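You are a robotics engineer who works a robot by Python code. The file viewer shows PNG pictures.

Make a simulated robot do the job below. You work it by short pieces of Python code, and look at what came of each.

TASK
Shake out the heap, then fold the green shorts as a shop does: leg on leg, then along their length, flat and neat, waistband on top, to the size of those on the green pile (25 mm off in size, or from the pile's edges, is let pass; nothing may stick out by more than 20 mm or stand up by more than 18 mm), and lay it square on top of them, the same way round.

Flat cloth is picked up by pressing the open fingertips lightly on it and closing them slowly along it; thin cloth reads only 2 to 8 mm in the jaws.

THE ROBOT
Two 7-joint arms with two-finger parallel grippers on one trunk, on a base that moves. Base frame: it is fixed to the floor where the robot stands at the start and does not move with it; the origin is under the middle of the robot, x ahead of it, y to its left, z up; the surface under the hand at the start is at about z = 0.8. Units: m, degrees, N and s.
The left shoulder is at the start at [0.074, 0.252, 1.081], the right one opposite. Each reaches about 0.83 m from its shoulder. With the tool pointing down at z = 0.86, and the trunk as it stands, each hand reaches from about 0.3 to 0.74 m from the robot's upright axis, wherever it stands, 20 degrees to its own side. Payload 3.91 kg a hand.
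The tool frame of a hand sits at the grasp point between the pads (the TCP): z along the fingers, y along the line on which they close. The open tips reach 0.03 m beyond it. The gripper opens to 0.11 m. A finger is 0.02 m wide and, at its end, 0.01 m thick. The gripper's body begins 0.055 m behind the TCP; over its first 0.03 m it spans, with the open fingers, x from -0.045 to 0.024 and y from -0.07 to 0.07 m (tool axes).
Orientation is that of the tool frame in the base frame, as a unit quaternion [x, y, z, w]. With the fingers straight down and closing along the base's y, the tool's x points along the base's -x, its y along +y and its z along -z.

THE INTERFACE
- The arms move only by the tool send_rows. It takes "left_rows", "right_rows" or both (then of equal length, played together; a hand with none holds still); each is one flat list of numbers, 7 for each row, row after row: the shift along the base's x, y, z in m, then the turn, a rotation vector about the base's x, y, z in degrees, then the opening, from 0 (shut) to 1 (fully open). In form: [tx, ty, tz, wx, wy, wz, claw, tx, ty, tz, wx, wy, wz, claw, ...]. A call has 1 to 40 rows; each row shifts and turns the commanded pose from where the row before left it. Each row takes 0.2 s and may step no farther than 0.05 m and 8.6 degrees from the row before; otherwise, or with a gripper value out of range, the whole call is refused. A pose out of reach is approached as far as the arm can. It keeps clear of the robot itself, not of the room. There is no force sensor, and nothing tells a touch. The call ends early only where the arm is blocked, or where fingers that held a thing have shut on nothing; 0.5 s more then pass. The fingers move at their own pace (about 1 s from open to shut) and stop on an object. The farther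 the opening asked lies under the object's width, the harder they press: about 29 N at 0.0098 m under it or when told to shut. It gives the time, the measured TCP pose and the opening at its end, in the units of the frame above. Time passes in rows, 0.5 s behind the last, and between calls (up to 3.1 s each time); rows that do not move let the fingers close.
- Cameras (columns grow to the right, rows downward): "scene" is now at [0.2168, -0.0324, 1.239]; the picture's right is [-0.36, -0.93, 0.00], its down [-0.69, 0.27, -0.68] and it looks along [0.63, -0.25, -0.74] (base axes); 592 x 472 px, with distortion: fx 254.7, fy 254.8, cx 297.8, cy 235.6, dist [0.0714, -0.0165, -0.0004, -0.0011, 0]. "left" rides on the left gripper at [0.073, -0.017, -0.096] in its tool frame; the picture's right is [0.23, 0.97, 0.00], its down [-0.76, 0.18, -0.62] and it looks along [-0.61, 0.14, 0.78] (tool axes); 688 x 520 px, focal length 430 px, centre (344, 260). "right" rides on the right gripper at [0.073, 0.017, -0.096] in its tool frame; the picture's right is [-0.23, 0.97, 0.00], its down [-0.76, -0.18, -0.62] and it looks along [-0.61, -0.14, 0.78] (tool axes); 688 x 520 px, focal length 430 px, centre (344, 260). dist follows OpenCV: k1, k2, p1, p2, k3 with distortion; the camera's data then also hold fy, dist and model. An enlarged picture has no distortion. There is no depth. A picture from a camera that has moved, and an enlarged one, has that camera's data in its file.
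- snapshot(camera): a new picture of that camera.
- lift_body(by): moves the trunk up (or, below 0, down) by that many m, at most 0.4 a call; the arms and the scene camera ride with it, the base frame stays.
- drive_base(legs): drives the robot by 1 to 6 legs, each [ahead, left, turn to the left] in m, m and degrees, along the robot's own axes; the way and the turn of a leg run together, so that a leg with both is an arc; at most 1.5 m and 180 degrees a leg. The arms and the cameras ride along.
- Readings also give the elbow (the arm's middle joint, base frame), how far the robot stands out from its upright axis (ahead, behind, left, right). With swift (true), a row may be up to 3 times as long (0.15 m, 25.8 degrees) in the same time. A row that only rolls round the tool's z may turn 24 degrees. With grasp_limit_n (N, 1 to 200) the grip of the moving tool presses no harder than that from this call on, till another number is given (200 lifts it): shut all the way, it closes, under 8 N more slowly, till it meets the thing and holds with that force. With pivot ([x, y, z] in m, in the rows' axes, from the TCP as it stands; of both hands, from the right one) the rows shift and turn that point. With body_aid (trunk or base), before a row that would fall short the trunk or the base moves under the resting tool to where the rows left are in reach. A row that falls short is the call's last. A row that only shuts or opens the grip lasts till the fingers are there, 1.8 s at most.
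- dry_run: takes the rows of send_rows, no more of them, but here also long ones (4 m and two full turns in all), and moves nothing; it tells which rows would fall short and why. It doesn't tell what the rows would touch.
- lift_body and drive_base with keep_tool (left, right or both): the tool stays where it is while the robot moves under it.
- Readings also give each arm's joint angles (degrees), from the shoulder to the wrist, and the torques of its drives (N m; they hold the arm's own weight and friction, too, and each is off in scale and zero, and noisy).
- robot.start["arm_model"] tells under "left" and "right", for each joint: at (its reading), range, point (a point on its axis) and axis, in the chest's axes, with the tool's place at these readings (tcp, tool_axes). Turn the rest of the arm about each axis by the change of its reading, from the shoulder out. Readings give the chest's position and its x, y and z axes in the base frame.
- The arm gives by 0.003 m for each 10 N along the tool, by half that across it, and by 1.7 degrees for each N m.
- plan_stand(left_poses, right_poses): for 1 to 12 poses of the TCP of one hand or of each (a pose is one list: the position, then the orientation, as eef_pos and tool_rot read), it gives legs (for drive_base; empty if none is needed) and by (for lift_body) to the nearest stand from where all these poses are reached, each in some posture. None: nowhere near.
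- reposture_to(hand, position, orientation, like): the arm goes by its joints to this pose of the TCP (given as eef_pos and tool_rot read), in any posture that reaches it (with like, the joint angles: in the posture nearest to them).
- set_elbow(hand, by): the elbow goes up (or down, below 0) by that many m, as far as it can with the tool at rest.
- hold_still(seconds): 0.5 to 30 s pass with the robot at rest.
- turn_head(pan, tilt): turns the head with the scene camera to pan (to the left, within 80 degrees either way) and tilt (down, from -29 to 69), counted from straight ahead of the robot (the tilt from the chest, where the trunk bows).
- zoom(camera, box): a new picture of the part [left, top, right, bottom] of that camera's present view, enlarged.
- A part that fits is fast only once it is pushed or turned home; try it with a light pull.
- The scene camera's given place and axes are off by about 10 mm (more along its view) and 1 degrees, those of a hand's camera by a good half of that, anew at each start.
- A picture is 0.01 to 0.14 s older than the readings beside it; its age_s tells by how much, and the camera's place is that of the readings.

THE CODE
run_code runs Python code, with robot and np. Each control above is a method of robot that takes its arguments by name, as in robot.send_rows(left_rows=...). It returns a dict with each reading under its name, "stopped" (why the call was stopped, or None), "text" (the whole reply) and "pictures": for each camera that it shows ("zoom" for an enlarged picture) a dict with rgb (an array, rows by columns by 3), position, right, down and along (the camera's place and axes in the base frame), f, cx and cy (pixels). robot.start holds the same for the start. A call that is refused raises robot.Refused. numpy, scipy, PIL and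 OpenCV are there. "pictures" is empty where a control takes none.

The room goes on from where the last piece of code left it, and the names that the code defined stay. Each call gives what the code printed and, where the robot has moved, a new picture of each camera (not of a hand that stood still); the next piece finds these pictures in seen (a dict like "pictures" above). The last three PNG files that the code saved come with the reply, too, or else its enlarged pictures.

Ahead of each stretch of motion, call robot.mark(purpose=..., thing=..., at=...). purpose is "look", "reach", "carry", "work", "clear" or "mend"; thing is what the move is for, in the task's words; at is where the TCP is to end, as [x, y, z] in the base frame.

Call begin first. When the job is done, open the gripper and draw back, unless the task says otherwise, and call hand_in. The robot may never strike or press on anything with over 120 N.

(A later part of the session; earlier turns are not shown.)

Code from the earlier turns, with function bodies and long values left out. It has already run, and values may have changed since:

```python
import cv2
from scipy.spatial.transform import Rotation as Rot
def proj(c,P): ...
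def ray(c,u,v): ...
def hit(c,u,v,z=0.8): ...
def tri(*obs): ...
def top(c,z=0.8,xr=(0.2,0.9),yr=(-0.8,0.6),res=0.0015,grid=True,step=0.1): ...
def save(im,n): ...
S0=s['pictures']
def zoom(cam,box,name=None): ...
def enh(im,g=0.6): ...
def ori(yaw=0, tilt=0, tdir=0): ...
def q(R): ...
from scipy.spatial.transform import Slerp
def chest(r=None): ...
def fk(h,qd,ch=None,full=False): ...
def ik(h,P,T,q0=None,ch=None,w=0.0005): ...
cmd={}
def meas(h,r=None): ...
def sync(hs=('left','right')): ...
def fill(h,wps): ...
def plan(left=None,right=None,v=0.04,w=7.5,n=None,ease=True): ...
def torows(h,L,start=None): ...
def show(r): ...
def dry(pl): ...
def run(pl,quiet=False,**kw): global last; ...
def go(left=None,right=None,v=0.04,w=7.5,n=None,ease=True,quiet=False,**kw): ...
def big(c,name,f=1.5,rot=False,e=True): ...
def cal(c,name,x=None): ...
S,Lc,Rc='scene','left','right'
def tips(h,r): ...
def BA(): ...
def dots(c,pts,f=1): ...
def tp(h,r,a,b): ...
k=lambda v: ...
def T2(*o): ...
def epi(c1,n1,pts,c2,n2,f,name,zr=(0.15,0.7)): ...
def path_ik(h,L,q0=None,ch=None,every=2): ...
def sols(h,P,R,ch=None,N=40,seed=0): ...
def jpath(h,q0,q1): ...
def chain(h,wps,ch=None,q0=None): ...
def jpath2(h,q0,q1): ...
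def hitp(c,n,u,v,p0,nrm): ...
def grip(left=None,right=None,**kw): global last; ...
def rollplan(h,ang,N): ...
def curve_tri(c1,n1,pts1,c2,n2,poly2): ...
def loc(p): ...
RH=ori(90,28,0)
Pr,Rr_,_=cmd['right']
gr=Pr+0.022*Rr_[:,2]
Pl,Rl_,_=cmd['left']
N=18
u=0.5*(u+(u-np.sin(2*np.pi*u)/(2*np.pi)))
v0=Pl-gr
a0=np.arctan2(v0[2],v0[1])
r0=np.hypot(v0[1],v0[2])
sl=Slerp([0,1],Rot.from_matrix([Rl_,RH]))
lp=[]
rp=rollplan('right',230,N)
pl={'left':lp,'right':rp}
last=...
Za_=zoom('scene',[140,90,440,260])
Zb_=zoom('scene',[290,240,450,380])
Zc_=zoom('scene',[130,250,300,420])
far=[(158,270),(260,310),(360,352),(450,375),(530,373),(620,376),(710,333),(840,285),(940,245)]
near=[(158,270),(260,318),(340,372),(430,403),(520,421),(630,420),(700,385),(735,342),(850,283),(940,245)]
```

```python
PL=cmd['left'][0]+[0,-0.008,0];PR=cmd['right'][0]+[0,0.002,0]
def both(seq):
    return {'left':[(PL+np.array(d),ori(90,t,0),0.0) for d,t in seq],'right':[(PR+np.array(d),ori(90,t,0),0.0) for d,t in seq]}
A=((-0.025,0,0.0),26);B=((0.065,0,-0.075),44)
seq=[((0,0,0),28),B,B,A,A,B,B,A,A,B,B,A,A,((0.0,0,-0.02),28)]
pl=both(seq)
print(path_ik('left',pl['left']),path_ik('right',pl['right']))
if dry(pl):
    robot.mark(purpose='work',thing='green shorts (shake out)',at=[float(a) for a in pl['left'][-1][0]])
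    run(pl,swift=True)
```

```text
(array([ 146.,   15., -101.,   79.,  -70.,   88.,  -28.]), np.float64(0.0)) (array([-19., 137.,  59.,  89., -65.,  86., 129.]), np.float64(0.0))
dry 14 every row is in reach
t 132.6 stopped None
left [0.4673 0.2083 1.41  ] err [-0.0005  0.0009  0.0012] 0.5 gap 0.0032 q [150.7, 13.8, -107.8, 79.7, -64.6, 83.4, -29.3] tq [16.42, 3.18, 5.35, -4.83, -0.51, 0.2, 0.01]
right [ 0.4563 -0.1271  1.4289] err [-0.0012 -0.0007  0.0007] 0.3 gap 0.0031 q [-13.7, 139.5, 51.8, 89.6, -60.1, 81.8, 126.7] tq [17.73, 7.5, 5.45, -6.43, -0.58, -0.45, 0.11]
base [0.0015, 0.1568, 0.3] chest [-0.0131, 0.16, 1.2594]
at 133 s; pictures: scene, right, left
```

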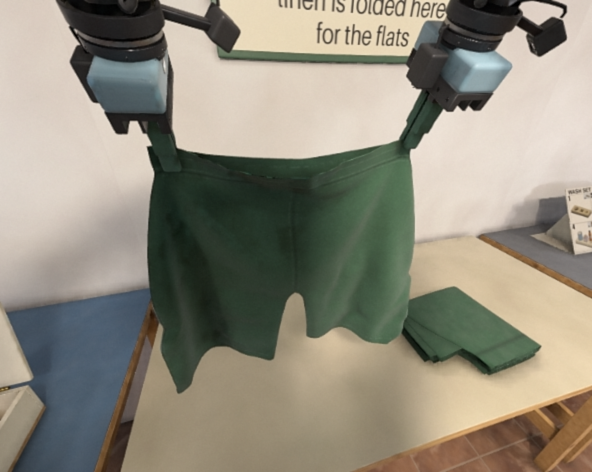

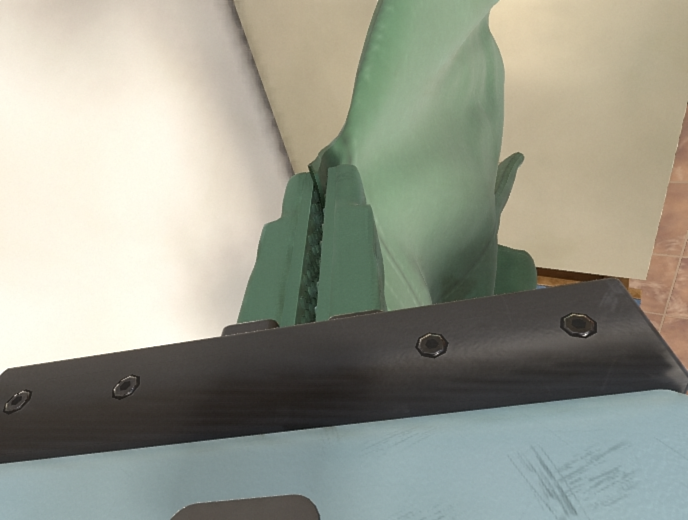

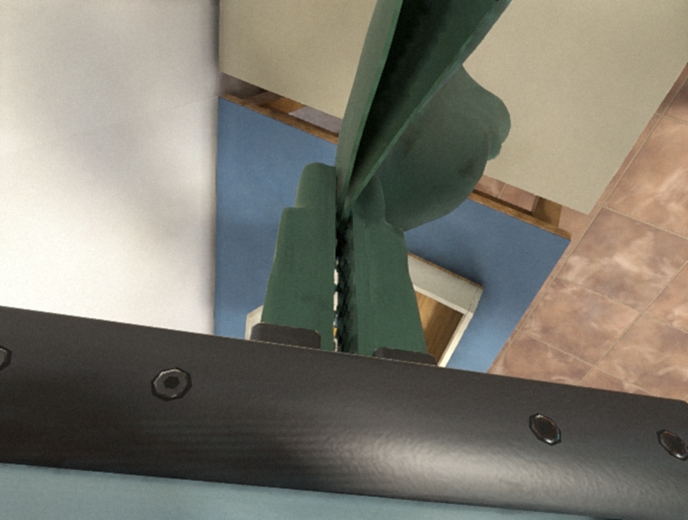

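```python
Zb_=zoom('scene',[295,240,445,380]);big(Zb_,'a.png',1.7)
Zc_=zoom('scene',[130,250,300,420]);big(Zc_,'b.png',1.6)
save(robot.snapshot(camera='scene')['pictures']['scene']['rgb'],'c.png')
```

```text
at 137 s; pictures: a.png, b.png, c.png
```

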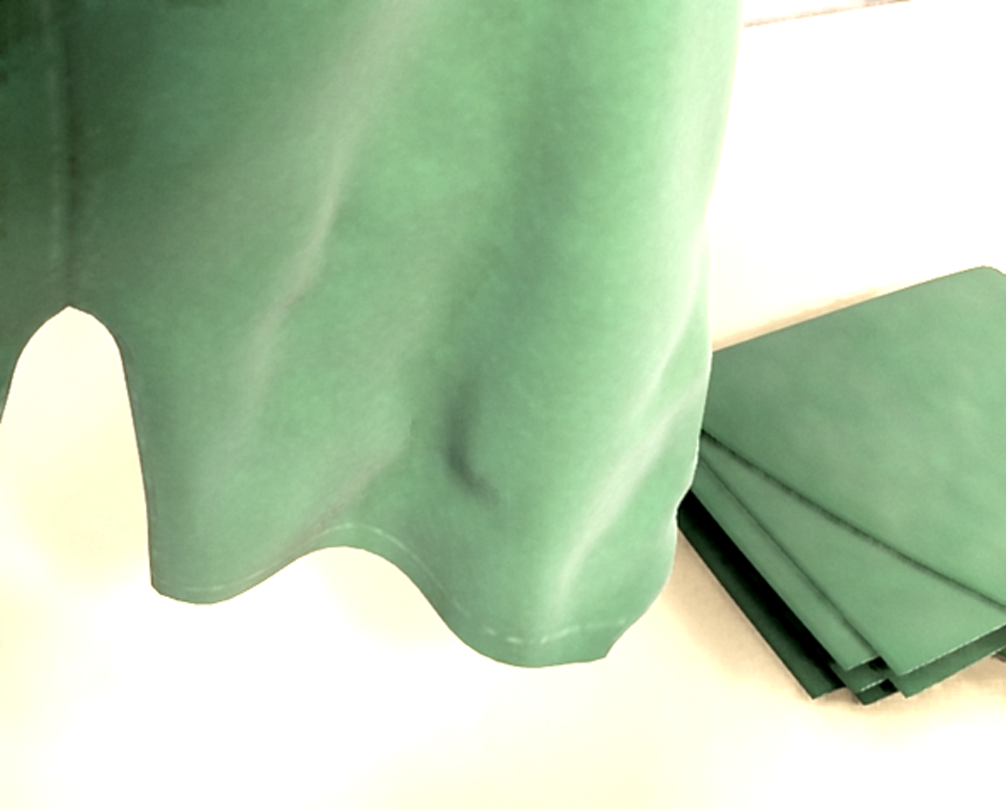

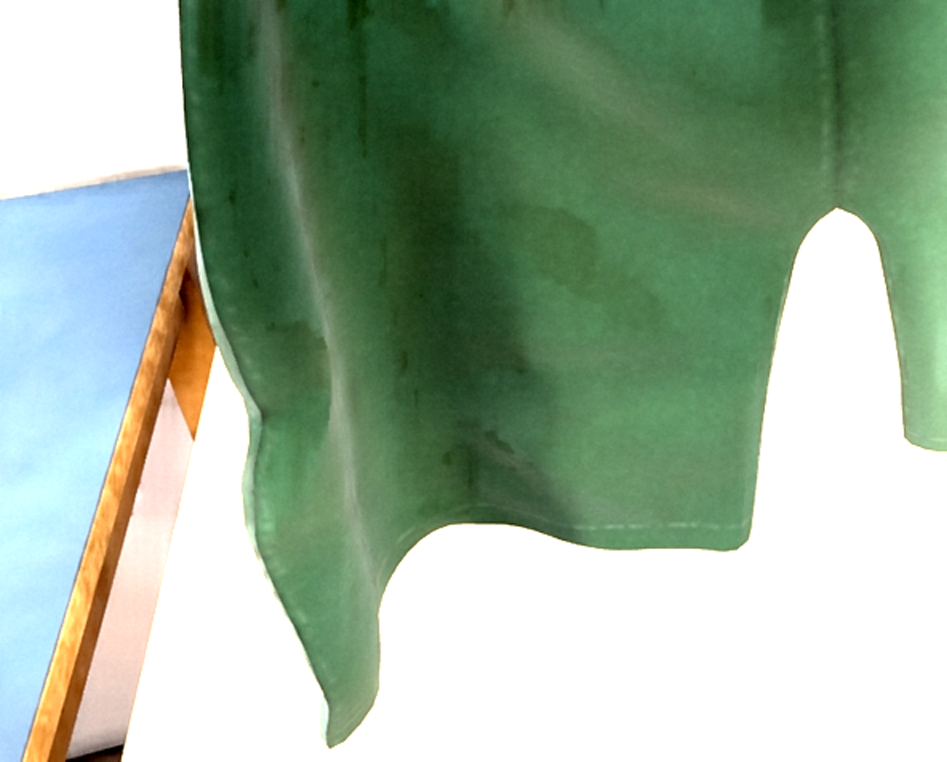

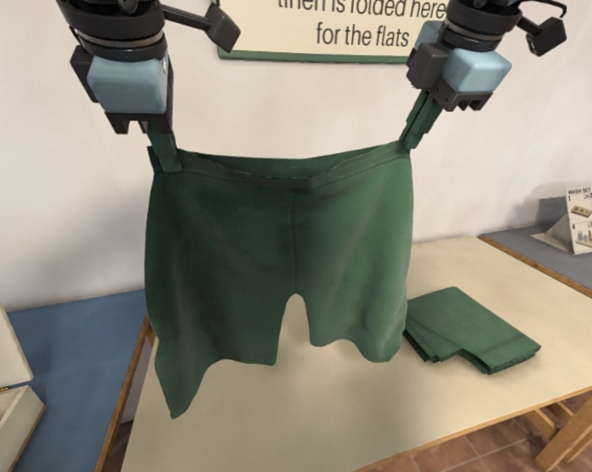

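```python
def ps(l=None,r=None):
    kw={}
    if l: kw['left_poses']=[list(map(float,p))+q(R) for p,R in l]
    if r: kw['right_poses']=[list(map(float,p))+q(R) for p,R in r]
    return robot.plan_stand(**kw)['text'].replace('\n',' ')
for x in (0.7,0.75,0.8,0.85):
    for t in (0,25):
        print(x,t,ps([([x,0.21,0.84],ori(90,t,0))],[([x,-0.125,0.84],ori(90,t,0))]))
for y in (0.3,0.45,0.6):
    print('y',y,ps([([0.82,y+0.17,0.84],ori(90,0,0))],[([0.82,y-0.17,0.84],ori(90,0,0))]))
save(top(cal(seen['scene'],S),z=0.0,xr=(-0.2,1.2),yr=(-1.4,0.8),res=0.0025),'a.png')
save(top(cal(S0['scene'],S),z=0.7,xr=(0.1,0.8),yr=(-0.3,0.6),res=0.0012),'b.png')
```

```text
0.7 0 legs: [[0.15, -0.075, 0.0]] by: -0.2
0.7 25 legs: [[0.075, 0.0, 0.0]] by: -0.2
0.75 0 legs: [[0.225, -0.15, 0.0]] by: -0.1
0.75 25 legs: [[0.15, -0.075, 0.0]] by: -0.1
0.8 0 legs: [[0.225, -0.15, 0.0]] by: -0.2
0.8 25 legs: [[0.15, -0.075, 0.0]] by: -0.2
0.85 0 legs: [[0.225, -0.15, 0.0]] by: -0.2
0.85 25 legs: [[0.225, -0.15, 0.0]] by: -0.1
y 0.3 legs: None by: None
y 0.45 legs: None by: None
y 0.6 legs: [[0.225, 0.675, 0.0]] by: -0.2
at 141 s; pictures: scene, a.png, b.png
```

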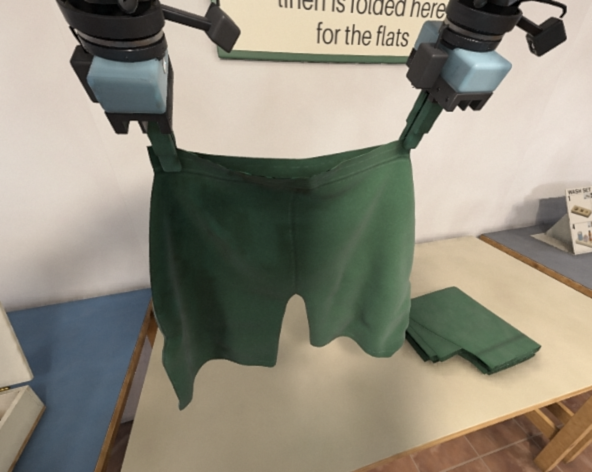

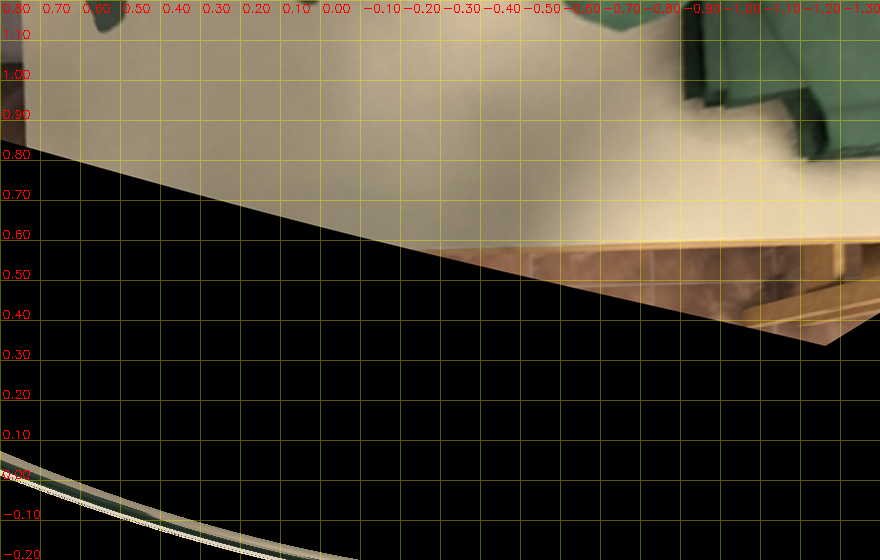

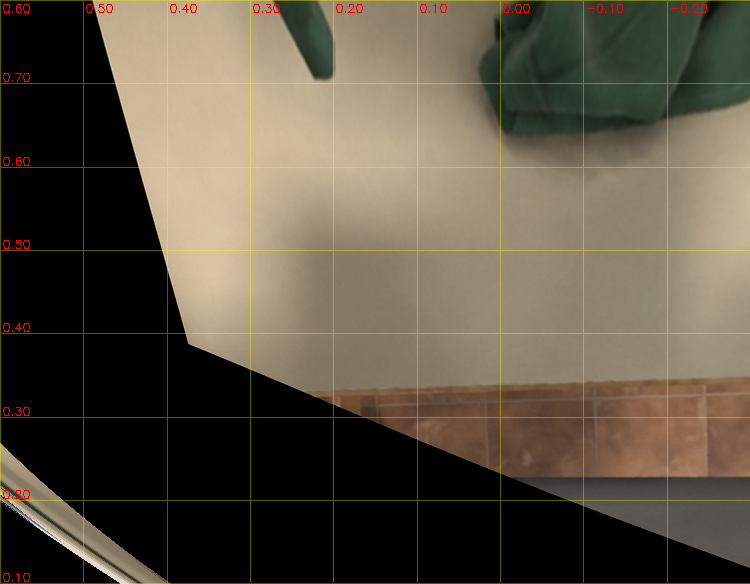

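```python
for nm,(c,u,v) in {'crotch':(Zb_,70/1.7,307/1.7),'R inner hem':(Zb_,153/1.7,588/1.7),'L inner hem':(Zc_,745/1.6,545/1.6),'L outer':(Zc_,330/1.6,745/1.6)}.items():
    print(nm,[hitp(c,S,u,v,[x,0,0],[1,0,0]) for x in (0.40,0.44,0.48)])
def chainsim(way,L=0.47,lag=0.12,drag=0.3,mu=0.5,T=None,zt=0.805):
    n=20;dt=0.002;l=L/n
    way=np.array(way,float);T=T or 0.2*(len(way)-1)+1.0
    top_=way[0].copy();X=np.stack([np.full(n+1,top_[0]),top_[1]-l*np.arange(n+1)],1);V=np.zeros_like(X);log=[]
    w=np.ones(n+1);w[0]=0
    for i in range(int(T/dt)):
        t=i*dt;tt=np.floor(t*10)/10/0.2
        aim=np.array([np.interp(tt,np.arange(len(way)),way[:,k]) for k in (0,1)])
        top_+=(aim-top_)*dt/lag
        V[:,1]-=9.81*dt;V-=drag*V*np.linalg.norm(V,axis=1,keepdims=True)*dt*5
        Y=X+V*dt;Y[0]=top_
        for it in range(25):
            for par in (0,1):
                a=np.arange(par,n,2);d=Y[a+1]-Y[a];dn=np.linalg.norm(d,axis=1,keepdims=True);c=(dn-l)*d/dn/(w[a]+w[a+1])[:,None]
                Y[a]+=c*w[a][:,None];Y[a+1]-=c*w[a+1][:,None]
        pen=np.maximum(zt-Y[:,1],0);dx=Y[:,0]-X[:,0]
        Y[:,0]-=np.sign(dx)*np.minimum(abs(dx),mu*pen)*w;Y[:,1]+=pen*w
        Y[:,0]=np.minimum(Y[:,0],1.035)
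        V=(Y-X)/dt;X=Y
        if i%50==0: log.append(X.copy())
    return log
def drawsim(logs,name):
    im=np.full((420*len(logs),900,3),255,np.uint8)
    for j,log in enumerate(logs):
        f=lambda X:np.stack([(X[:,0]-0.1)*900,420*j+410-(X[:,1]-0.8)*650],1).astype(np.int32)
        for i,X in enumerate(log):
            cv2.polylines(im,[f(X)],False,(int(255*i/len(log)),0,int(255-255*i/len(log))),1)
        for x in np.arange(0.2,1.1,0.1): cv2.putText(im,'%.1f'%x,(int((x-0.1)*900)-10,420*j+418),0,0.4,(0,0,0),1)
    save(im,name)
way=[(0.42,1.35),(0.53,1.35),(0.65,1.30),(0.665,1.17),(0.64,1.06),(0.59,1.0),(0.55,0.97)]
logs=[chainsim(way,drag=d,lag=lg) for d,lg in ((0.1,0.1),(0.6,0.16))]
drawsim(logs,'a.png');print([np.round(l[-1][-1],3) for l in logs])
```

```text
crotch [array([0.4   , 0.0659, 1.2062]), array([0.44  , 0.0558, 1.1709]), array([0.48  , 0.0458, 1.1356])]
R inner hem [array([0.4   , 0.0401, 1.0938]), array([0.44  , 0.0266, 1.0432]), array([0.48  , 0.013 , 0.9925])]
L inner hem [array([0.4   , 0.1004, 1.0385]), array([0.44  , 0.0951, 0.9803]), array([0.48  , 0.0899, 0.922 ])]
L outer [array([0.4   , 0.2635, 0.976 ]), array([0.44  , 0.2806, 0.9092]), array([0.48  , 0.2976, 0.8424])]
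[array([0.641, 0.805]), array([0.56 , 0.805])]
at 141 s; pictures: a.png
```

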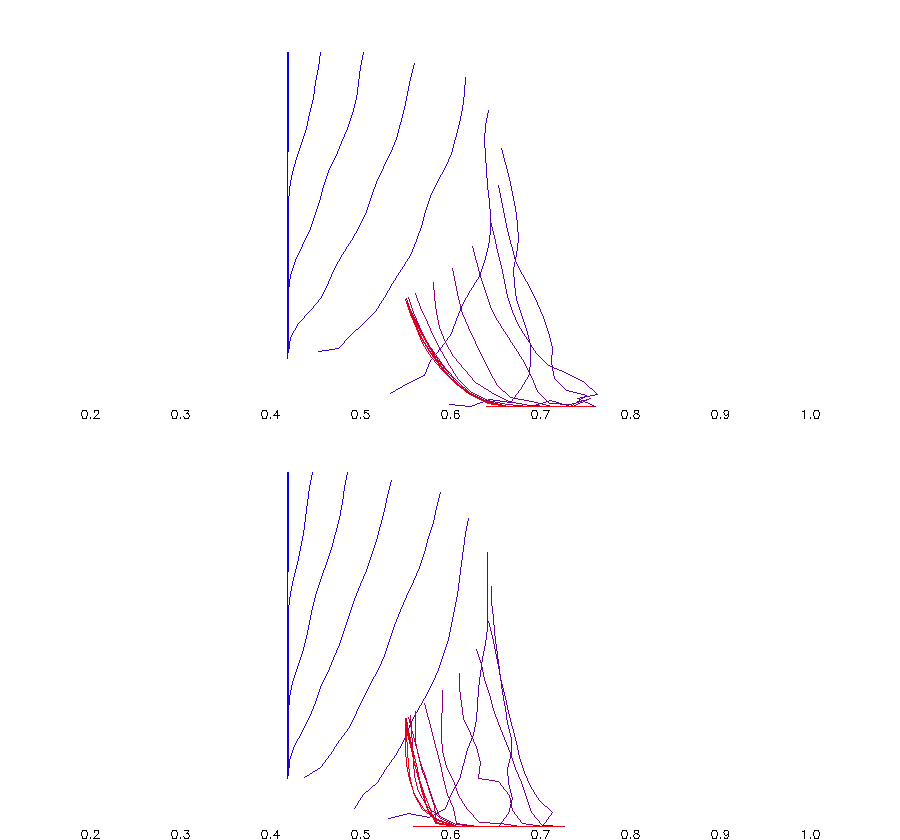

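```python
def chp(bx,by,hd,up=0.0):
    f=up/0.165
    pitch=31.06-23.06*f;px=0.0575-0.072*f;pz=1.0917+0.168*f
    Rz=Rot.from_euler('z',hd,degrees=True).as_matrix()
    return np.array([bx,by,0])+Rz@np.array([px,0,pz]),Rz@Rot.from_euler('y',pitch,degrees=True).as_matrix()
YL,YR=0.199,-0.139
def hold(x,z,t):
    R=ori(90,t,0);zt=R[:,2]
    return (np.array([x,YL,z])+0.004*zt,R,0.0),(np.array([x,YR,z])-0.021*zt,R,0.0)
def check(stages):
    Q={h:np.array(last[h+'_joint angles'],float) for h in ('left','right')}
    for nm,ch,(l,r) in stages:
        o=[]
        for h,p in (('left',l),('right',r)):
            if p is None: continue
            Q[h],e=ik(h,np.array(p[0]),p[1],Q[h],ch);o.append('%s %.3f'%(np.round(Q[h]).astype(int),e))
        print(nm,*o)
c1=chp(0.22,0,12,0.165);c2=chp(0.22,0,12,0);c3=chp(-0.10,0.12,0,0)
check([('w0',c1,hold(0.80,1.40,50)),('w0',c1,hold(0.885,1.38,65)),('w1',c1,hold(0.875,1.30,65)),('w2',c1,hold(0.80,1.25,55)),('w3',c1,hold(0.72,1.20,42)),('w4',c1,hold(0.61,1.12,25)),('down',c2,hold(0.61,1.12,25)),
 ('mid',chp(0.06,0.06,6,0),hold(0.61,1.12,25)),('back',c3,hold(0.61,1.12,25)),('back45',c3,hold(0.61,1.12,45)),('w5',c3,hold(0.475,1.0,45)),('w6',c3,hold(0.395,0.9,45)),('w7',c3,hold(0.345,0.835,45))])
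```

```text
w0 [ 140   16 -112   72  -83   57  -44] 0.000 [-18 145  51  97 -86  66 156] 0.000
w0 [ 132   10 -117   61  -98   40  -36] 0.000 [ -29  145   50   94 -112   56  168] 0.000
w1 [ 128   14 -119   73 -116   38  -18] 0.000 [ -52  134   73  104 -132   70  170] 0.000
w2 [ 132   21 -121   92 -114   45  -13] 0.000 [ -61  129   86  118 -127   84  170] 0.000
w3 [ 135   26 -122  106 -104   51  -14] 0.000 [ -64  126   90  127 -113   90  170] 0.014
w4 [ 134   30 -125  122  -97   55  -10] 0.000 [-64 120  84 137 -97  85 170] 0.043
down [ 168   37 -101  122  -73   78  -19] 0.000 [ 27 137  49 135 -55  75 170] 0.000
mid [ 159   23 -105   92  -77   77  -29] 0.000 [  7 141  44 107 -65  69 145] 0.000
back [ 147    3 -106   42  -77   80  -52] 0.000 [-36 145  90  68 -92  83 123] 0.024
back45 [ 151   13 -110   70  -97   63  -29] 0.000 [ -37  140   89   82 -106   72  135] 0.000
w5 [ 149   24 -113  111 -117   70    6] 0.000 [ -44  121   86  123 -121   74  159] 0.000
w6 [ 139   23 -118  127 -134   78   25] 0.000 [ -64  113   88  141 -140   77  170] 0.001
w7 [ 130   19 -123  132 -145   86   36] 0.000 [ -64  109   75  142 -147   68  170] 0.031
at 141 s; pictures: none, as the robot has not moved
```

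```python
def hold(x,z,t,yr=102,td=10):
    R=ori(90,t,0);R2=ori(yr,t,td)
    return (np.array([x,YL,z])+0.004*R[:,2],R,0.0),(np.array([x,YR,z])-0.021*R2[:,2],R2,0.0)
c1=chp(0.22,0,12,0.165);c2=chp(0.22,0,12,0.03);c3=chp(-0.11,0.12,0,0.03)
check([('w0',c1,hold(0.80,1.42,50)),('w0',c1,hold(0.88,1.435,65)),('w1',chp(0.22,0,12,0.1),hold(0.88,1.37,65)),('w1',c2,hold(0.88,1.30,65)),('w2',c2,hold(0.80,1.25,55)),('w3',c2,hold(0.72,1.20,42)),('w4',c2,hold(0.61,1.12,35)),
 ('mid',chp(0.06,0.06,6,0.03),hold(0.61,1.12,35)),('back',c3,hold(0.58,1.12,35)),('w5',c3,hold(0.475,1.0,35)),('w6',c3,hold(0.395,0.9,35)),('w7',c3,hold(0.345,0.835,35))])
c2=chp(0.22,0,12,0.0);c3=chp(-0.11,0.12,0,0.0)
check([('w1',c2,hold(0.88,1.30,65)),('w2',c2,hold(0.80,1.25,55)),('w3',c2,hold(0.72,1.20,42)),('w4',c2,hold(0.61,1.12,35)),
 ('mid',chp(0.06,0.06,6,0.0),hold(0.61,1.12,35)),('back',c3,hold(0.58,1.12,35)),('w5',c3,hold(0.475,1.0,35)),('w6',c3,hold(0.395,0.9,35)),('w7',c3,hold(0.345,0.835,35))])
```

```text
w0 [ 141   15 -111   68  -81   59  -47] 0.000 [-16 142  51  95 -80  61 140] 0.000
w0 [ 135    8 -114   53  -90   44  -47] 0.000 [-23 144  48  89 -97  46 147] 0.000
w1 [ 147   12 -113   63  -94   46  -40] 0.000 [-12 140  51  95 -99  50 149] 0.000
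w1 [ 159   15 -111   72  -98   49  -34] 0.000 [   0  136   54  100 -101   55  150] 0.000
w2 [ 164   24 -112   92  -94   56  -27] 0.000 [  6 132  54 114 -93  64 153] 0.000
w3 [ 167   29 -112  106  -85   64  -25] 0.000 [ 10 130  55 124 -80  72 156] 0.000
w4 [ 168   37 -111  130  -86   67  -10] 0.000 [ 12 128  59 142 -71  75 170] 0.012
mid [ 157   24 -114  101  -88   65  -19] 0.000 [ -5 130  51 117 -84  64 144] 0.000
back [ 146   11 -113   65  -85   66  -36] 0.000 [-26 145  59  76 -75  59 115] 0.000
w5 [ 144   21 -118  101 -104   62   -4] 0.000 [ -26  129   53  112 -100   52  142] 0.000
w6 [ 136   21 -122  118 -123   66   18] 0.000 [ -36  120   50  130 -126   53  161] 0.000
w7 [ 127   19 -125  123 -136   72   30] 0.000 [ -50  116   51  136 -144   57  170] 0.000
w1 [ 164   15 -107   69  -96   53  -38] 0.000 [  3 136  60  98 -98  61 145] 0.000
w2 [ 168   24 -106   90  -93   62  -31] 0.000 [  9 131  60 111 -90  70 150] 0.000
w3 [ 168   31 -102  104  -85   73  -27] 0.000 [ 13 129  62 121 -77  78 154] 0.000
w4 [ 168   39 -100  129  -83   76  -12] 0.000 [ 19 126  64 142 -68  79 169] 0.000
mid [ 159   26 -105  101  -88   73  -21] 0.000 [  1 129  56 116 -80  69 142] 0.000
back [ 150   13 -106   66  -88   72  -36] 0.000 [-19 144  61  76 -74  63 115] 0.000
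w5 [ 148   23 -111  103 -104   69   -6] 0.000 [-18 127  55 113 -96  56 140] 0.000
w6 [ 140   24 -115  121 -121   72   15] 0.000 [ -27  118   51  133 -120   56  158] 0.000
w7 [ 132   22 -120  128 -132   77   27] 0.000 [ -37  114   48  141 -139   58  169] 0.000
at 141 s; pictures: none, as the robot has not moved
```

```python
def legto(x,y,hd):
    bx,by,h0=last['robot x, y, heading'];dh=hd-h0
    a=np.radians(h0+dh/2);d=np.array([x-bx,y-by]);k=1/np.sinc(dh/360)
    return [float(k*(np.cos(a)*d[0]+np.sin(a)*d[1])),float(k*(-np.sin(a)*d[0]+np.cos(a)*d[1])),float(dh)]
robot.mark(purpose='work',thing='green shorts (lay them out flat)',at=[0.88,0.03,1.43])
lg=legto(0.22,0.0,12);print(lg)
last=robot.drive_base(legs=[lg]);sync();show(last)
l,r=hold(0.88,1.435,65)
pl=plan(left=[l],right=[r],v=0.022,w=4)
if not last['stopped'] and dry(pl):
    run(pl)
    last=robot.turn_head(pan=-10,tilt=38)
```

```text
[0.20079292505303792, -0.17961779446924964, 11.7]
t 144.1 stopped None
left [0.6666 0.1463 1.4101] err [0. 0. 0.] 0.0 gap 0.0032 q [150.7, 13.8, -107.8, 79.6, -64.6, 83.4, -29.4] tq [16.79, 4.25, 6.22, -4.46, -0.52, -0.05, 0.14]
right [ 0.7241 -0.1841  1.4294] err [0. 0. 0.] 0.0 gap 0.0031 q [-13.8, 139.6, 51.8, 89.4, -60.1, 81.9, 126.6] tq [18.37, 7.11, 5.39, -6.59, -0.69, -0.52, 0.13]
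base [0.217, 0.004, 11.6] chest [0.2056, 0.001, 1.2595]
dry 12 every row is in reach
t 147.2 stopped None
left [0.8841 0.1977 1.4336] err [ 0.0005 -0.0013  0.0003] 0.2 gap 0.0032 q [133.8, 7.9, -112.6, 53.3, -91.4, 44.5, -46.3] tq [22.41, 4.59, 5.02, -4.36, -0.68, -0.49, 0.17]
right [ 0.8622 -0.1425  1.4441] err [ 0.0009 -0.0002  0.0002] 0.5 gap 0.0031 q [-27.5, 141.2, 54.9, 88.5, -99.8, 49.9, 144.7] tq [24.19, 4.26, 5.84, -6.78, -0.88, -0.18, 0.08]
base [0.2171, 0.0039, 11.6] chest [0.2044, 0.0002, 1.2608]
at 148 s; pictures: scene, right, left
```

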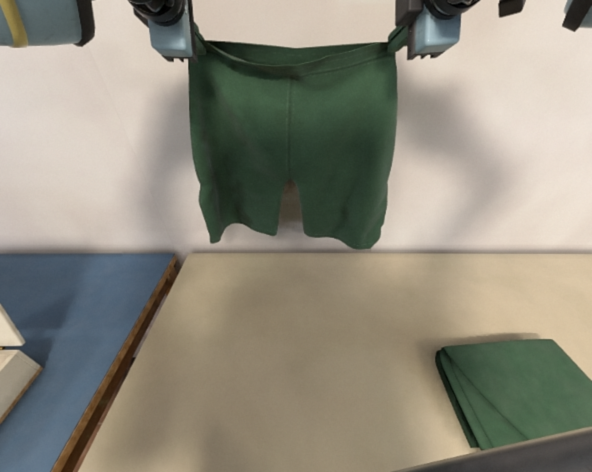

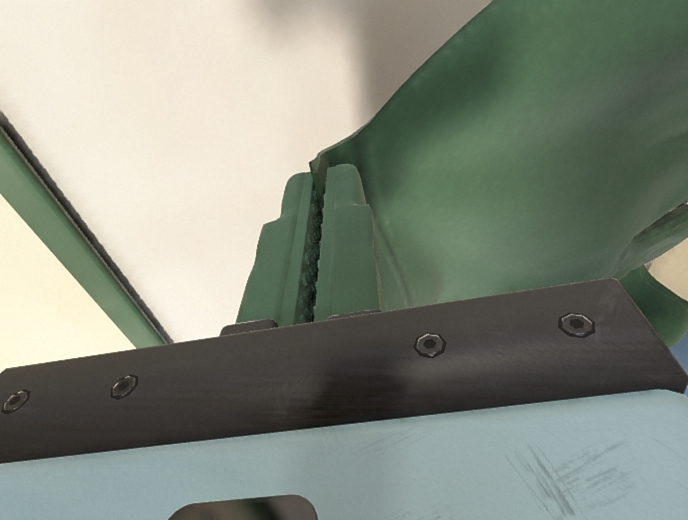

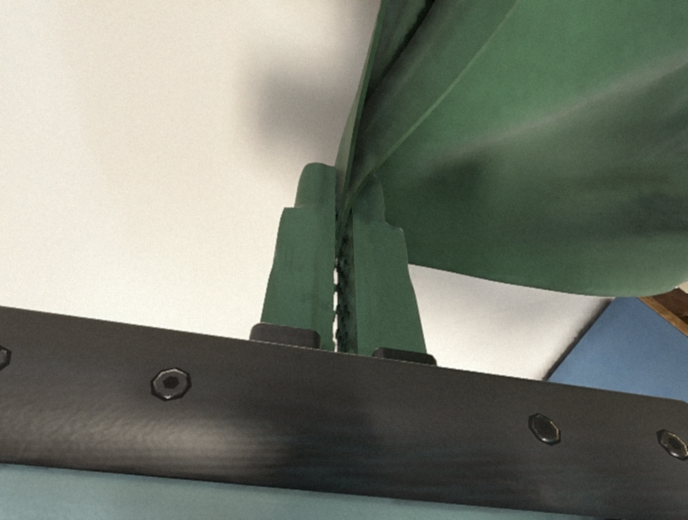

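```python
S4=seen['scene']
Zb_=zoom('scene',[180,160,400,270]);big(Zb_,'a.png',1.7)
for u,v in ((276,235),(304,235),(213,242),(368,249),(290,180)): print((u,v),[hitp(S4,S,u,v,[x,0,0],[1,0,0]) for x in (0.86,0.9)])
print('far edge',hit(cal(S4,S),300,252,0.805),'far-left corner',hit(cal(S4,S),186,252,0.805),'left edge',hit(cal(S4,S),80,470,0.805))
robot.mark(purpose='work',thing='green shorts (lay them out flat)',at=[0.88,0.03,1.28])
last=robot.lift_body(by=-0.16);sync();show(last)
```

```text
(276, 235) [array([0.86  , 0.0794, 1.0278]), array([0.9   , 0.0845, 0.9966])]
(304, 235) [array([0.86  , 0.0041, 1.0301]), array([0.9   , 0.0036, 0.999 ])]
(213, 242) [array([0.86  , 0.2538, 0.9982]), array([0.9   , 0.2718, 0.9648])]
(368, 249) [array([ 0.86  , -0.174 ,  0.9863]), array([ 0.9   , -0.1877,  0.9519])]
(290, 180) [array([0.86  , 0.0401, 1.1887]), array([0.9   , 0.0423, 1.1694])]
far edge [1.04394282 0.01499022 0.805     ] far-left corner [1.02958603 0.43941003 0.805     ] left edge [0.43731348 0.4032998  0.805     ]
t 154.4 stopped None
left [0.8831 0.1982 1.2749] err [0. 0. 0.] 0.0 gap 0.0032 q [149.1, 18.3, -86.0, 74.3, -115.6, 64.8, -38.0] tq [21.85, 3.46, 7.71, -3.29, -0.96, -0.07, 0.03]
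right [ 0.8614 -0.1432  1.2857] err [0. 0. 0.] 0.0 gap 0.0031 q [14.0, 141.6, 39.7, 101.6, -93.3, 45.8, 150.5] tq [17.92, 5.43, 4.84, -8.21, -0.97, -0.2, 0.15]
base [0.217, 0.0039, 11.6] chest [0.2734, 0.0145, 1.0969]
at 155 s; pictures: scene, right, left, a.png
```

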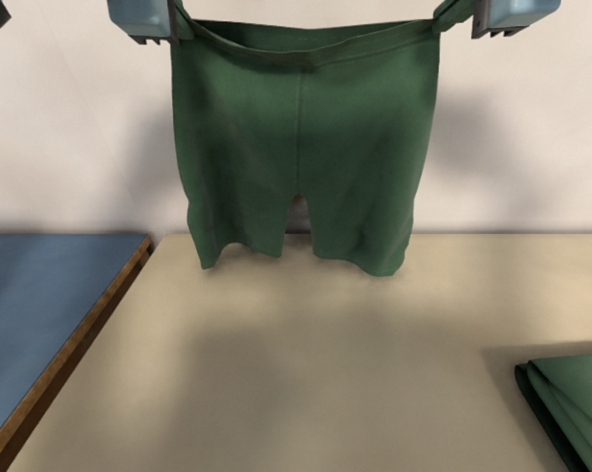

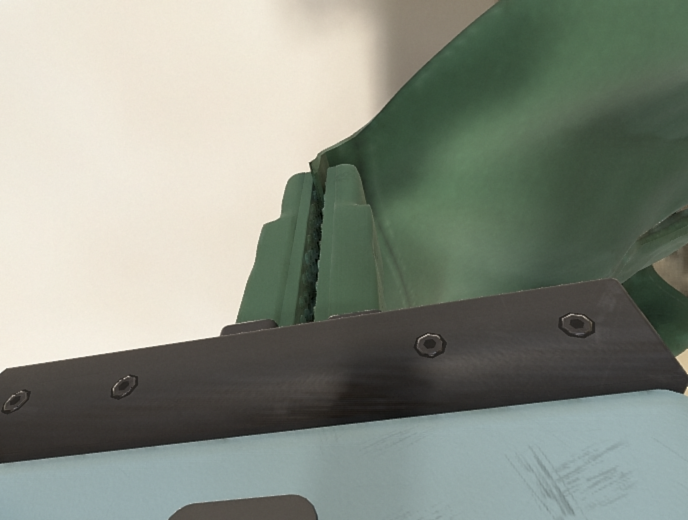

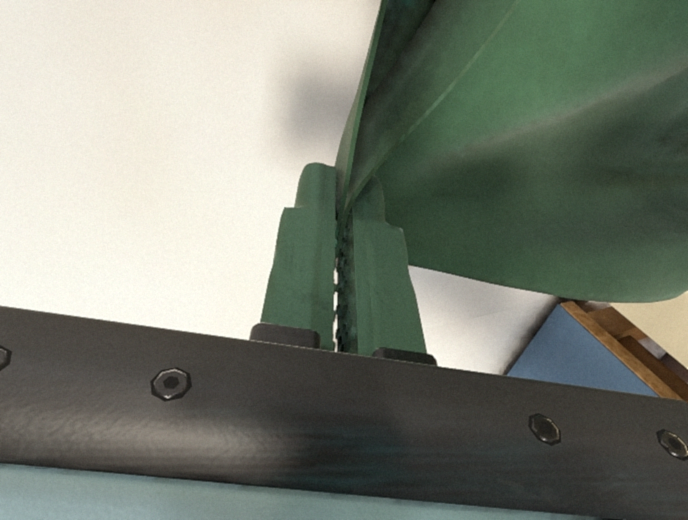

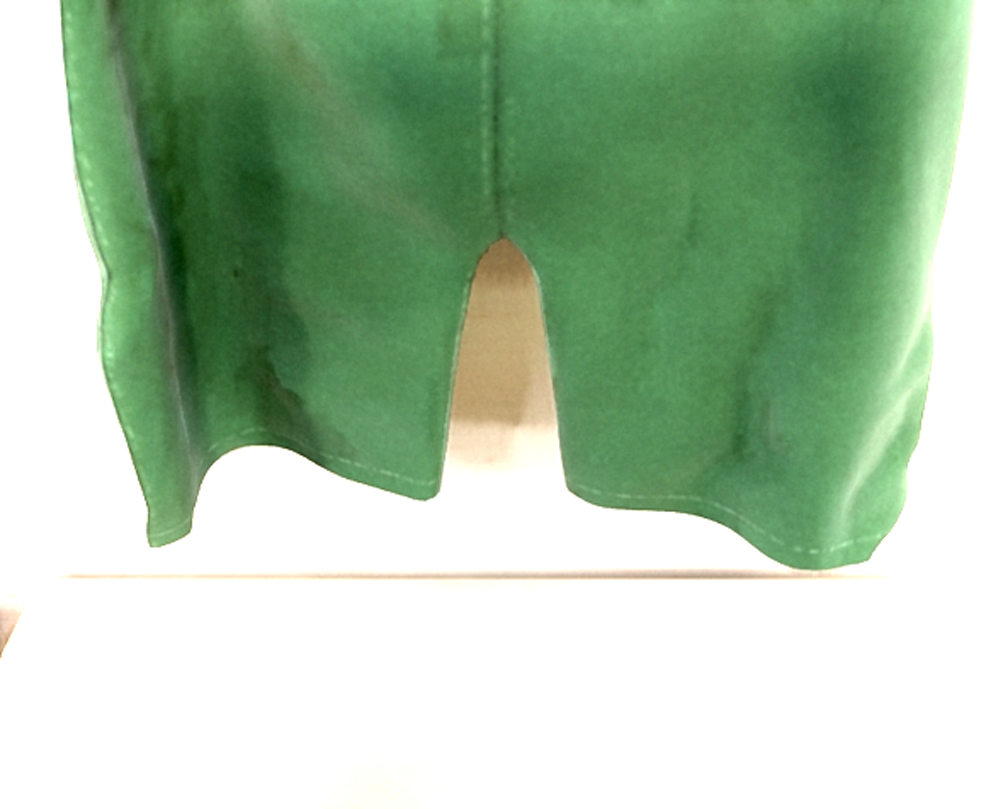

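```python
W=[hold(0.81,1.232,57),hold(0.72,1.178,44),hold(0.64,1.12,38)]
pl=plan(left=[w[0] for w in W],right=[w[1] for w in W],v=0.026,w=4)
if dry(pl):
    robot.mark(purpose='work',thing='green shorts (lay them out flat)',at=[0.64,0.03,1.12])
    run(pl)
```

```text
dry 13 every row is in reach
t 161.7 stopped None
left [0.6412 0.1987 1.1161] err [-0.0013 -0.0003 -0.0007] 0.5 gap 0.0032 q [148.6, 38.0, -83.4, 126.5, -95.7, 87.9, -11.7] tq [15.47, 0.83, 7.26, -3.1, -0.51, 0.47, 0.0]
right [ 0.6259 -0.1406  1.1356] err [-0.0014  0.0006 -0.0009] 0.5 gap 0.0031 q [27.1, 130.8, 47.3, 141.3, -72.5, 67.8, 166.5] tq [9.5, 7.42, 3.72, -7.92, -0.71, 0.02, 0.11]
base [0.2171, 0.0039, 11.6] chest [0.2735, 0.0147, 1.0968]
at 162 s; pictures: scene, right, left
```

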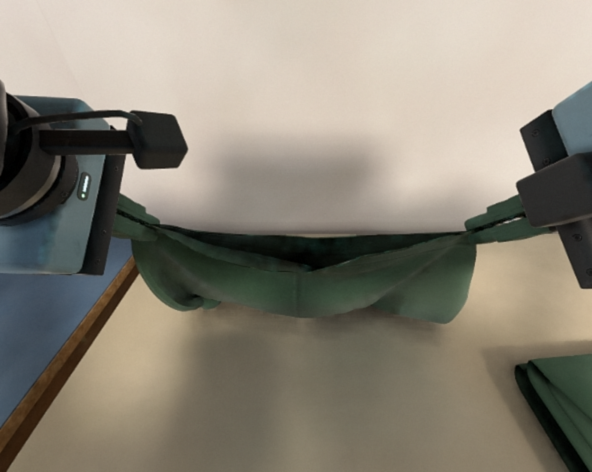

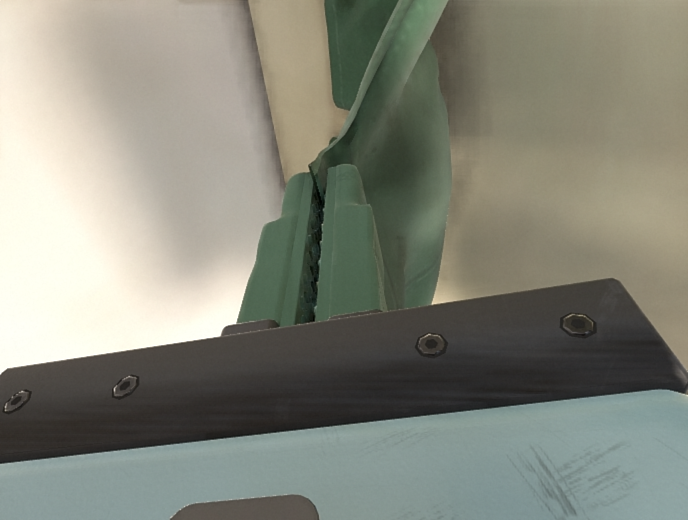

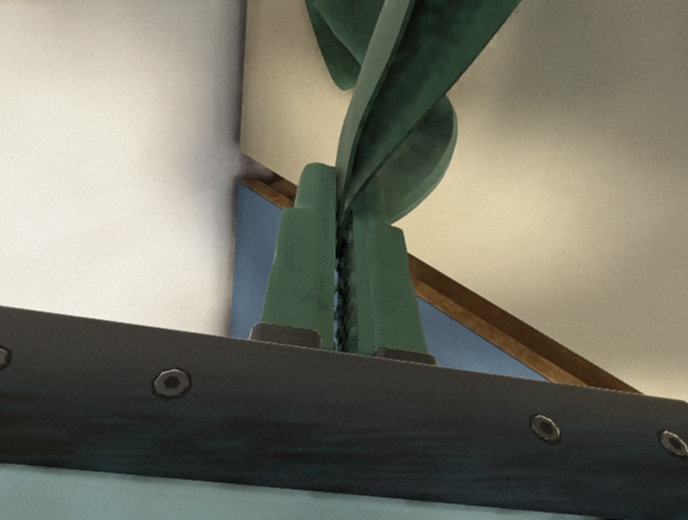

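```python
robot.mark(purpose='work',thing='green shorts (lay them out flat)',at=[0.345,0.03,0.835])
last=robot.drive_base(legs=[legto(-0.055,0.085,4)],keep_tool='both');show(last);sync()
W=[hold(0.55,1.06,38),hold(0.46,0.98,38),hold(0.385,0.89,34),hold(0.345,0.835,32)]
pl=plan(left=[w[0] for w in W],right=[w[1] for w in W],v=0.028,w=4)
dry(pl);print(path_ik('right',pl['right']),path_ik('left',pl['left']))
W=W[:3]
pl=plan(left=[w[0] for w in W],right=[w[1] for w in W],v=0.028,w=4)
if not last['stopped'] and dry(pl):
    run(pl)
    last=robot.turn_head(pan=-6,tilt=52)
```

```text
t 168.4 stopped None
left [0.6418 0.1973 1.1158] err [-0.0007 -0.0017 -0.001 ] 0.3 gap 0.0032 q [140.1, 13.0, -90.1, 65.3, -103.0, 76.7, -39.7] tq [23.39, 3.4, 7.52, -2.55, -0.62, 0.38, 0.03]
right [ 0.6255 -0.1419  1.1357] err [-0.0018 -0.0007 -0.0008] 0.4 gap 0.0031 q [-10.4, 143.7, 47.5, 84.8, -72.1, 53.6, 122.4] tq [25.65, 3.86, 5.82, -6.72, -0.7, -0.28, 0.12]
base [-0.0546, 0.0843, 4.1] chest [0.0023, 0.0875, 1.0967]
dry 16 right hand would fall short: row 12, 13, 14, 15, 16 (row 12: joint 4, 7 at its end (1 is at the shoulder); short by 0.017 m and 0.0 degrees; the last pose is in reach with the trunk moved by 0.1 m; with body_aid the robot looks for a place from which the rows are in reach)
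(array([ -64.,  111.,   78.,  142., -127.,   72.,  161.]), np.float64(0.0463)) (array([ 119.,   28., -109.,  136., -136.,   87.,   20.]), np.float64(0.0))
dry 14 right hand would fall short: row 12, 13, 14 (row 12: joint 4, 7 at its end (1 is at the shoulder); short by 0.005 m and 0.0 degrees; the last pose is in reach with the trunk moved by 0.1 m; with body_aid the robot looks for a place from which the rows are in reach)
at 169 s; pictures: scene
```

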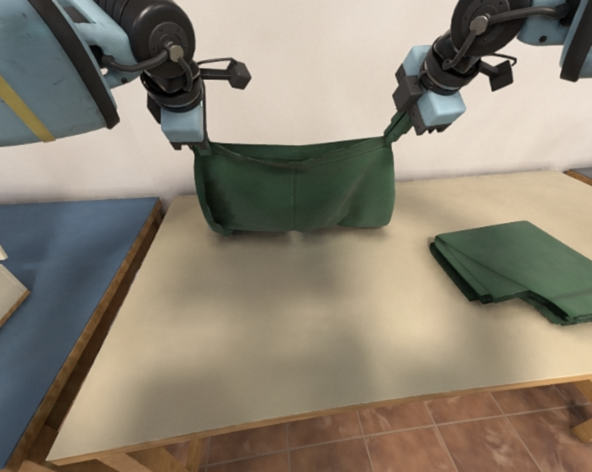

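```python
Z1=zoom('scene',[180,140,290,250]);big(Z1,'a.png',1.6)
Z2=zoom('left',[250,0,560,240]);big(Z2,'b.png',1.5)
Z3=zoom('scene',[300,130,410,240]);big(Z3,'c.png',1.6)
```

```text
at 169 s; pictures: a.png, b.png, c.png
```

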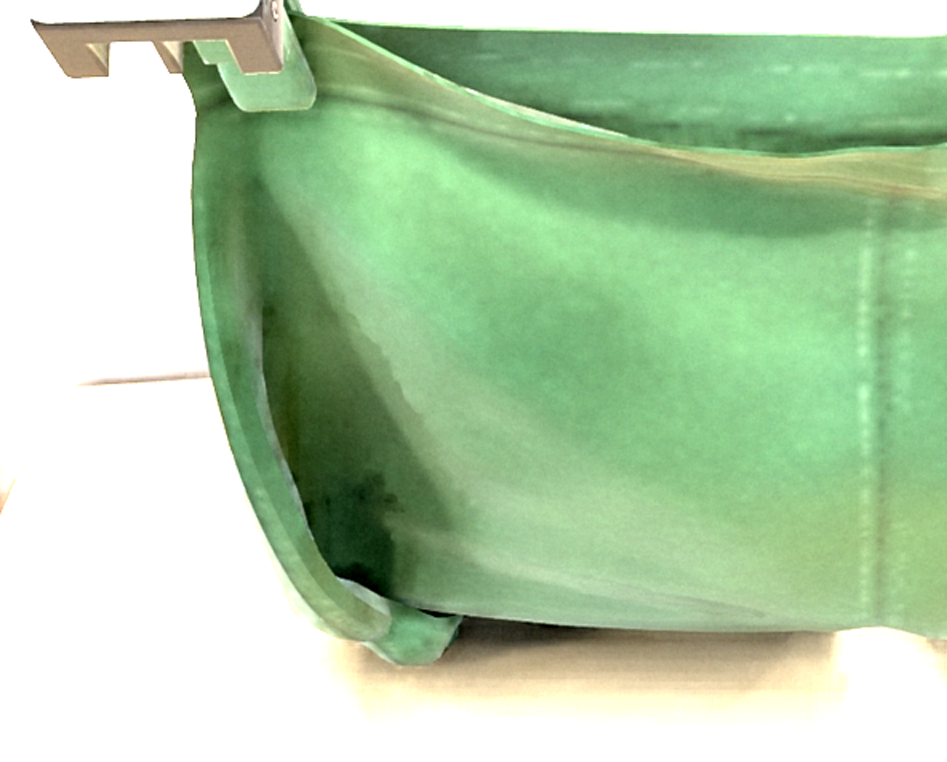

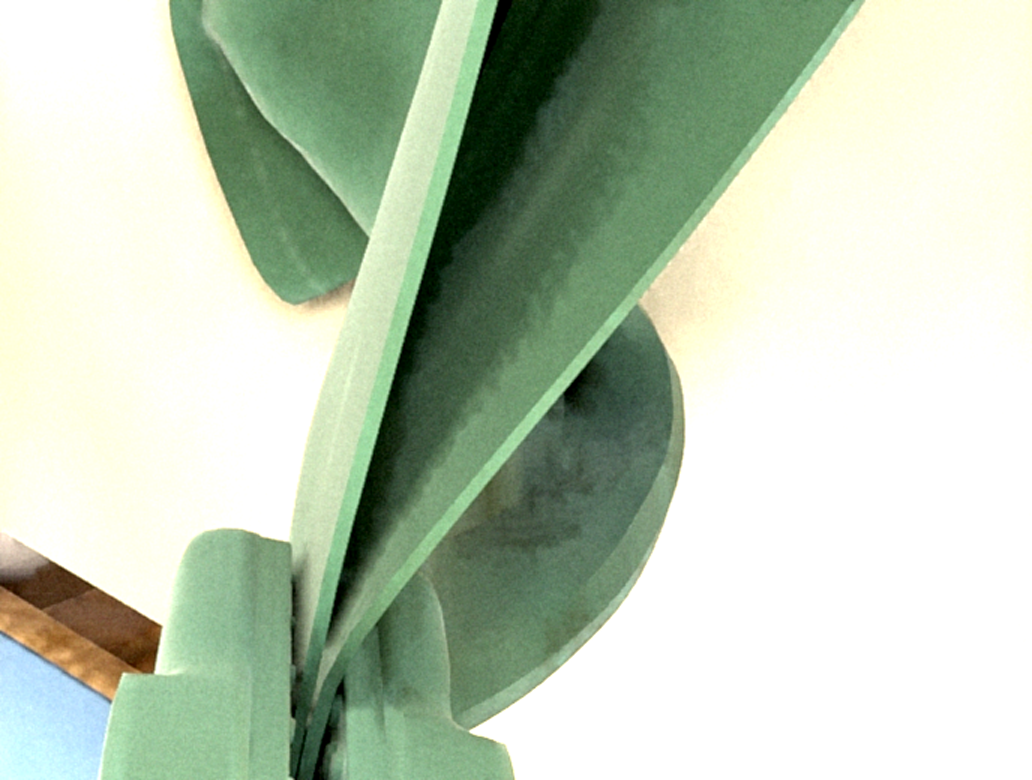

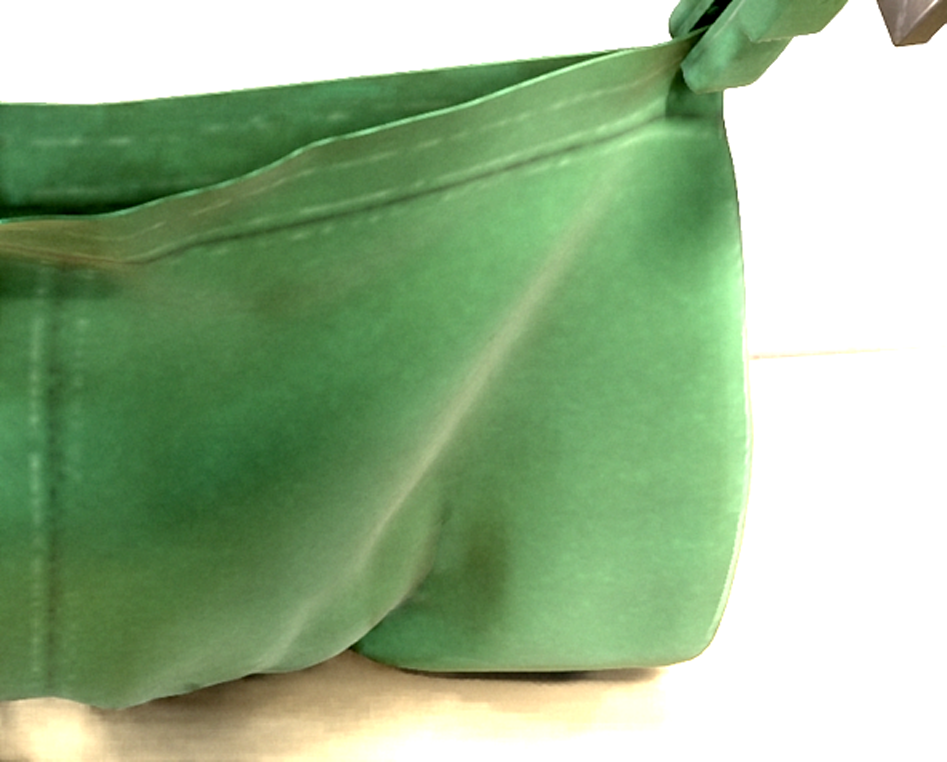

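```python
W=[hold(0.55,1.06,34),hold(0.46,0.98,26),hold(0.39,0.895,19),hold(0.352,0.852,16)]
pl=plan(left=[w[0] for w in W],right=[w[1] for w in W],v=0.028,w=4)
if dry(pl):
    robot.mark(purpose='work',thing='green shorts (lay them out flat)',at=[0.352,0.03,0.852])
    run(pl)
    last=robot.turn_head(pan=-6,tilt=50)
```

```text
dry 16 every row is in reach
t 172.5 stopped None
left [0.3518 0.1992 0.8478] err [-0.0013  0.0002 -0.0004] 0.4 gap 0.0033 q [122.3, 29.9, -103.0, 128.3, -112.9, 81.4, 7.4] tq [16.48, 1.79, 7.5, 0.09, -0.03, 0.51, 0.03]
right [ 0.3453 -0.14    0.872 ] err [-0.001   0.     -0.0002] 0.4 gap 0.0031 q [-15.2, 128.3, 31.5, 143.6, -109.9, 53.9, 171.7] tq [16.42, 5.84, 4.75, -0.21, -0.23, 0.15, 0.11]
base [-0.0547, 0.0844, 4.1] chest [0.0019, 0.0878, 1.0974]
at 174 s; pictures: scene, right, left
```

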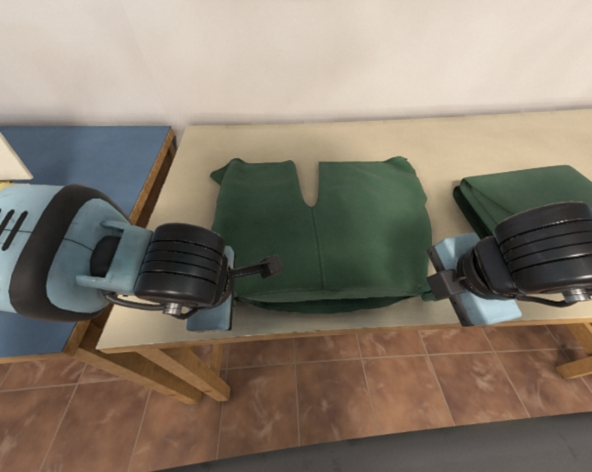

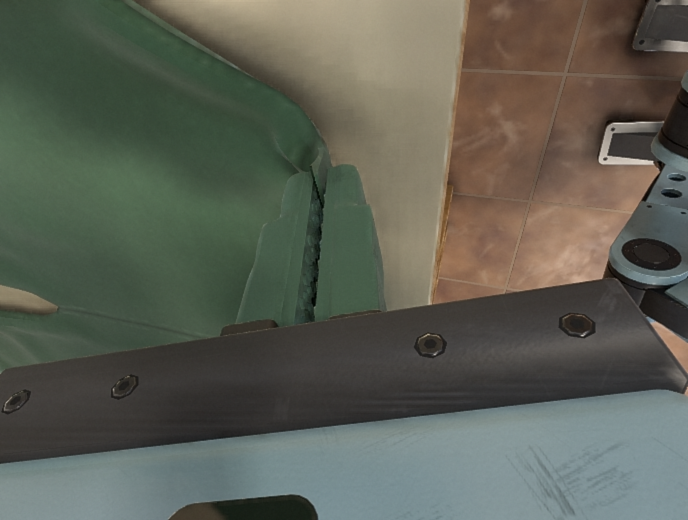

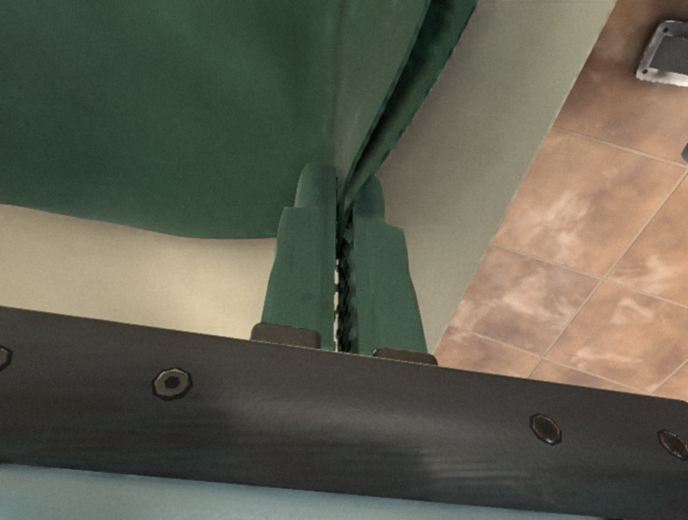

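```python
Zt_=zoom('scene',[190,135,450,335])
save(top(cal(Zt_,S),z=0.81,xr=(0.28,0.92),yr=(-0.35,0.42),res=0.0008),'a.png')
Z1=zoom('scene',[195,140,300,225]);big(Z1,'b.png',1.6)
Z3=zoom('scene',[345,140,450,225]);big(Z3,'c.png',1.6)
```

```text
at 174 s; pictures: a.png, b.png, c.png
```

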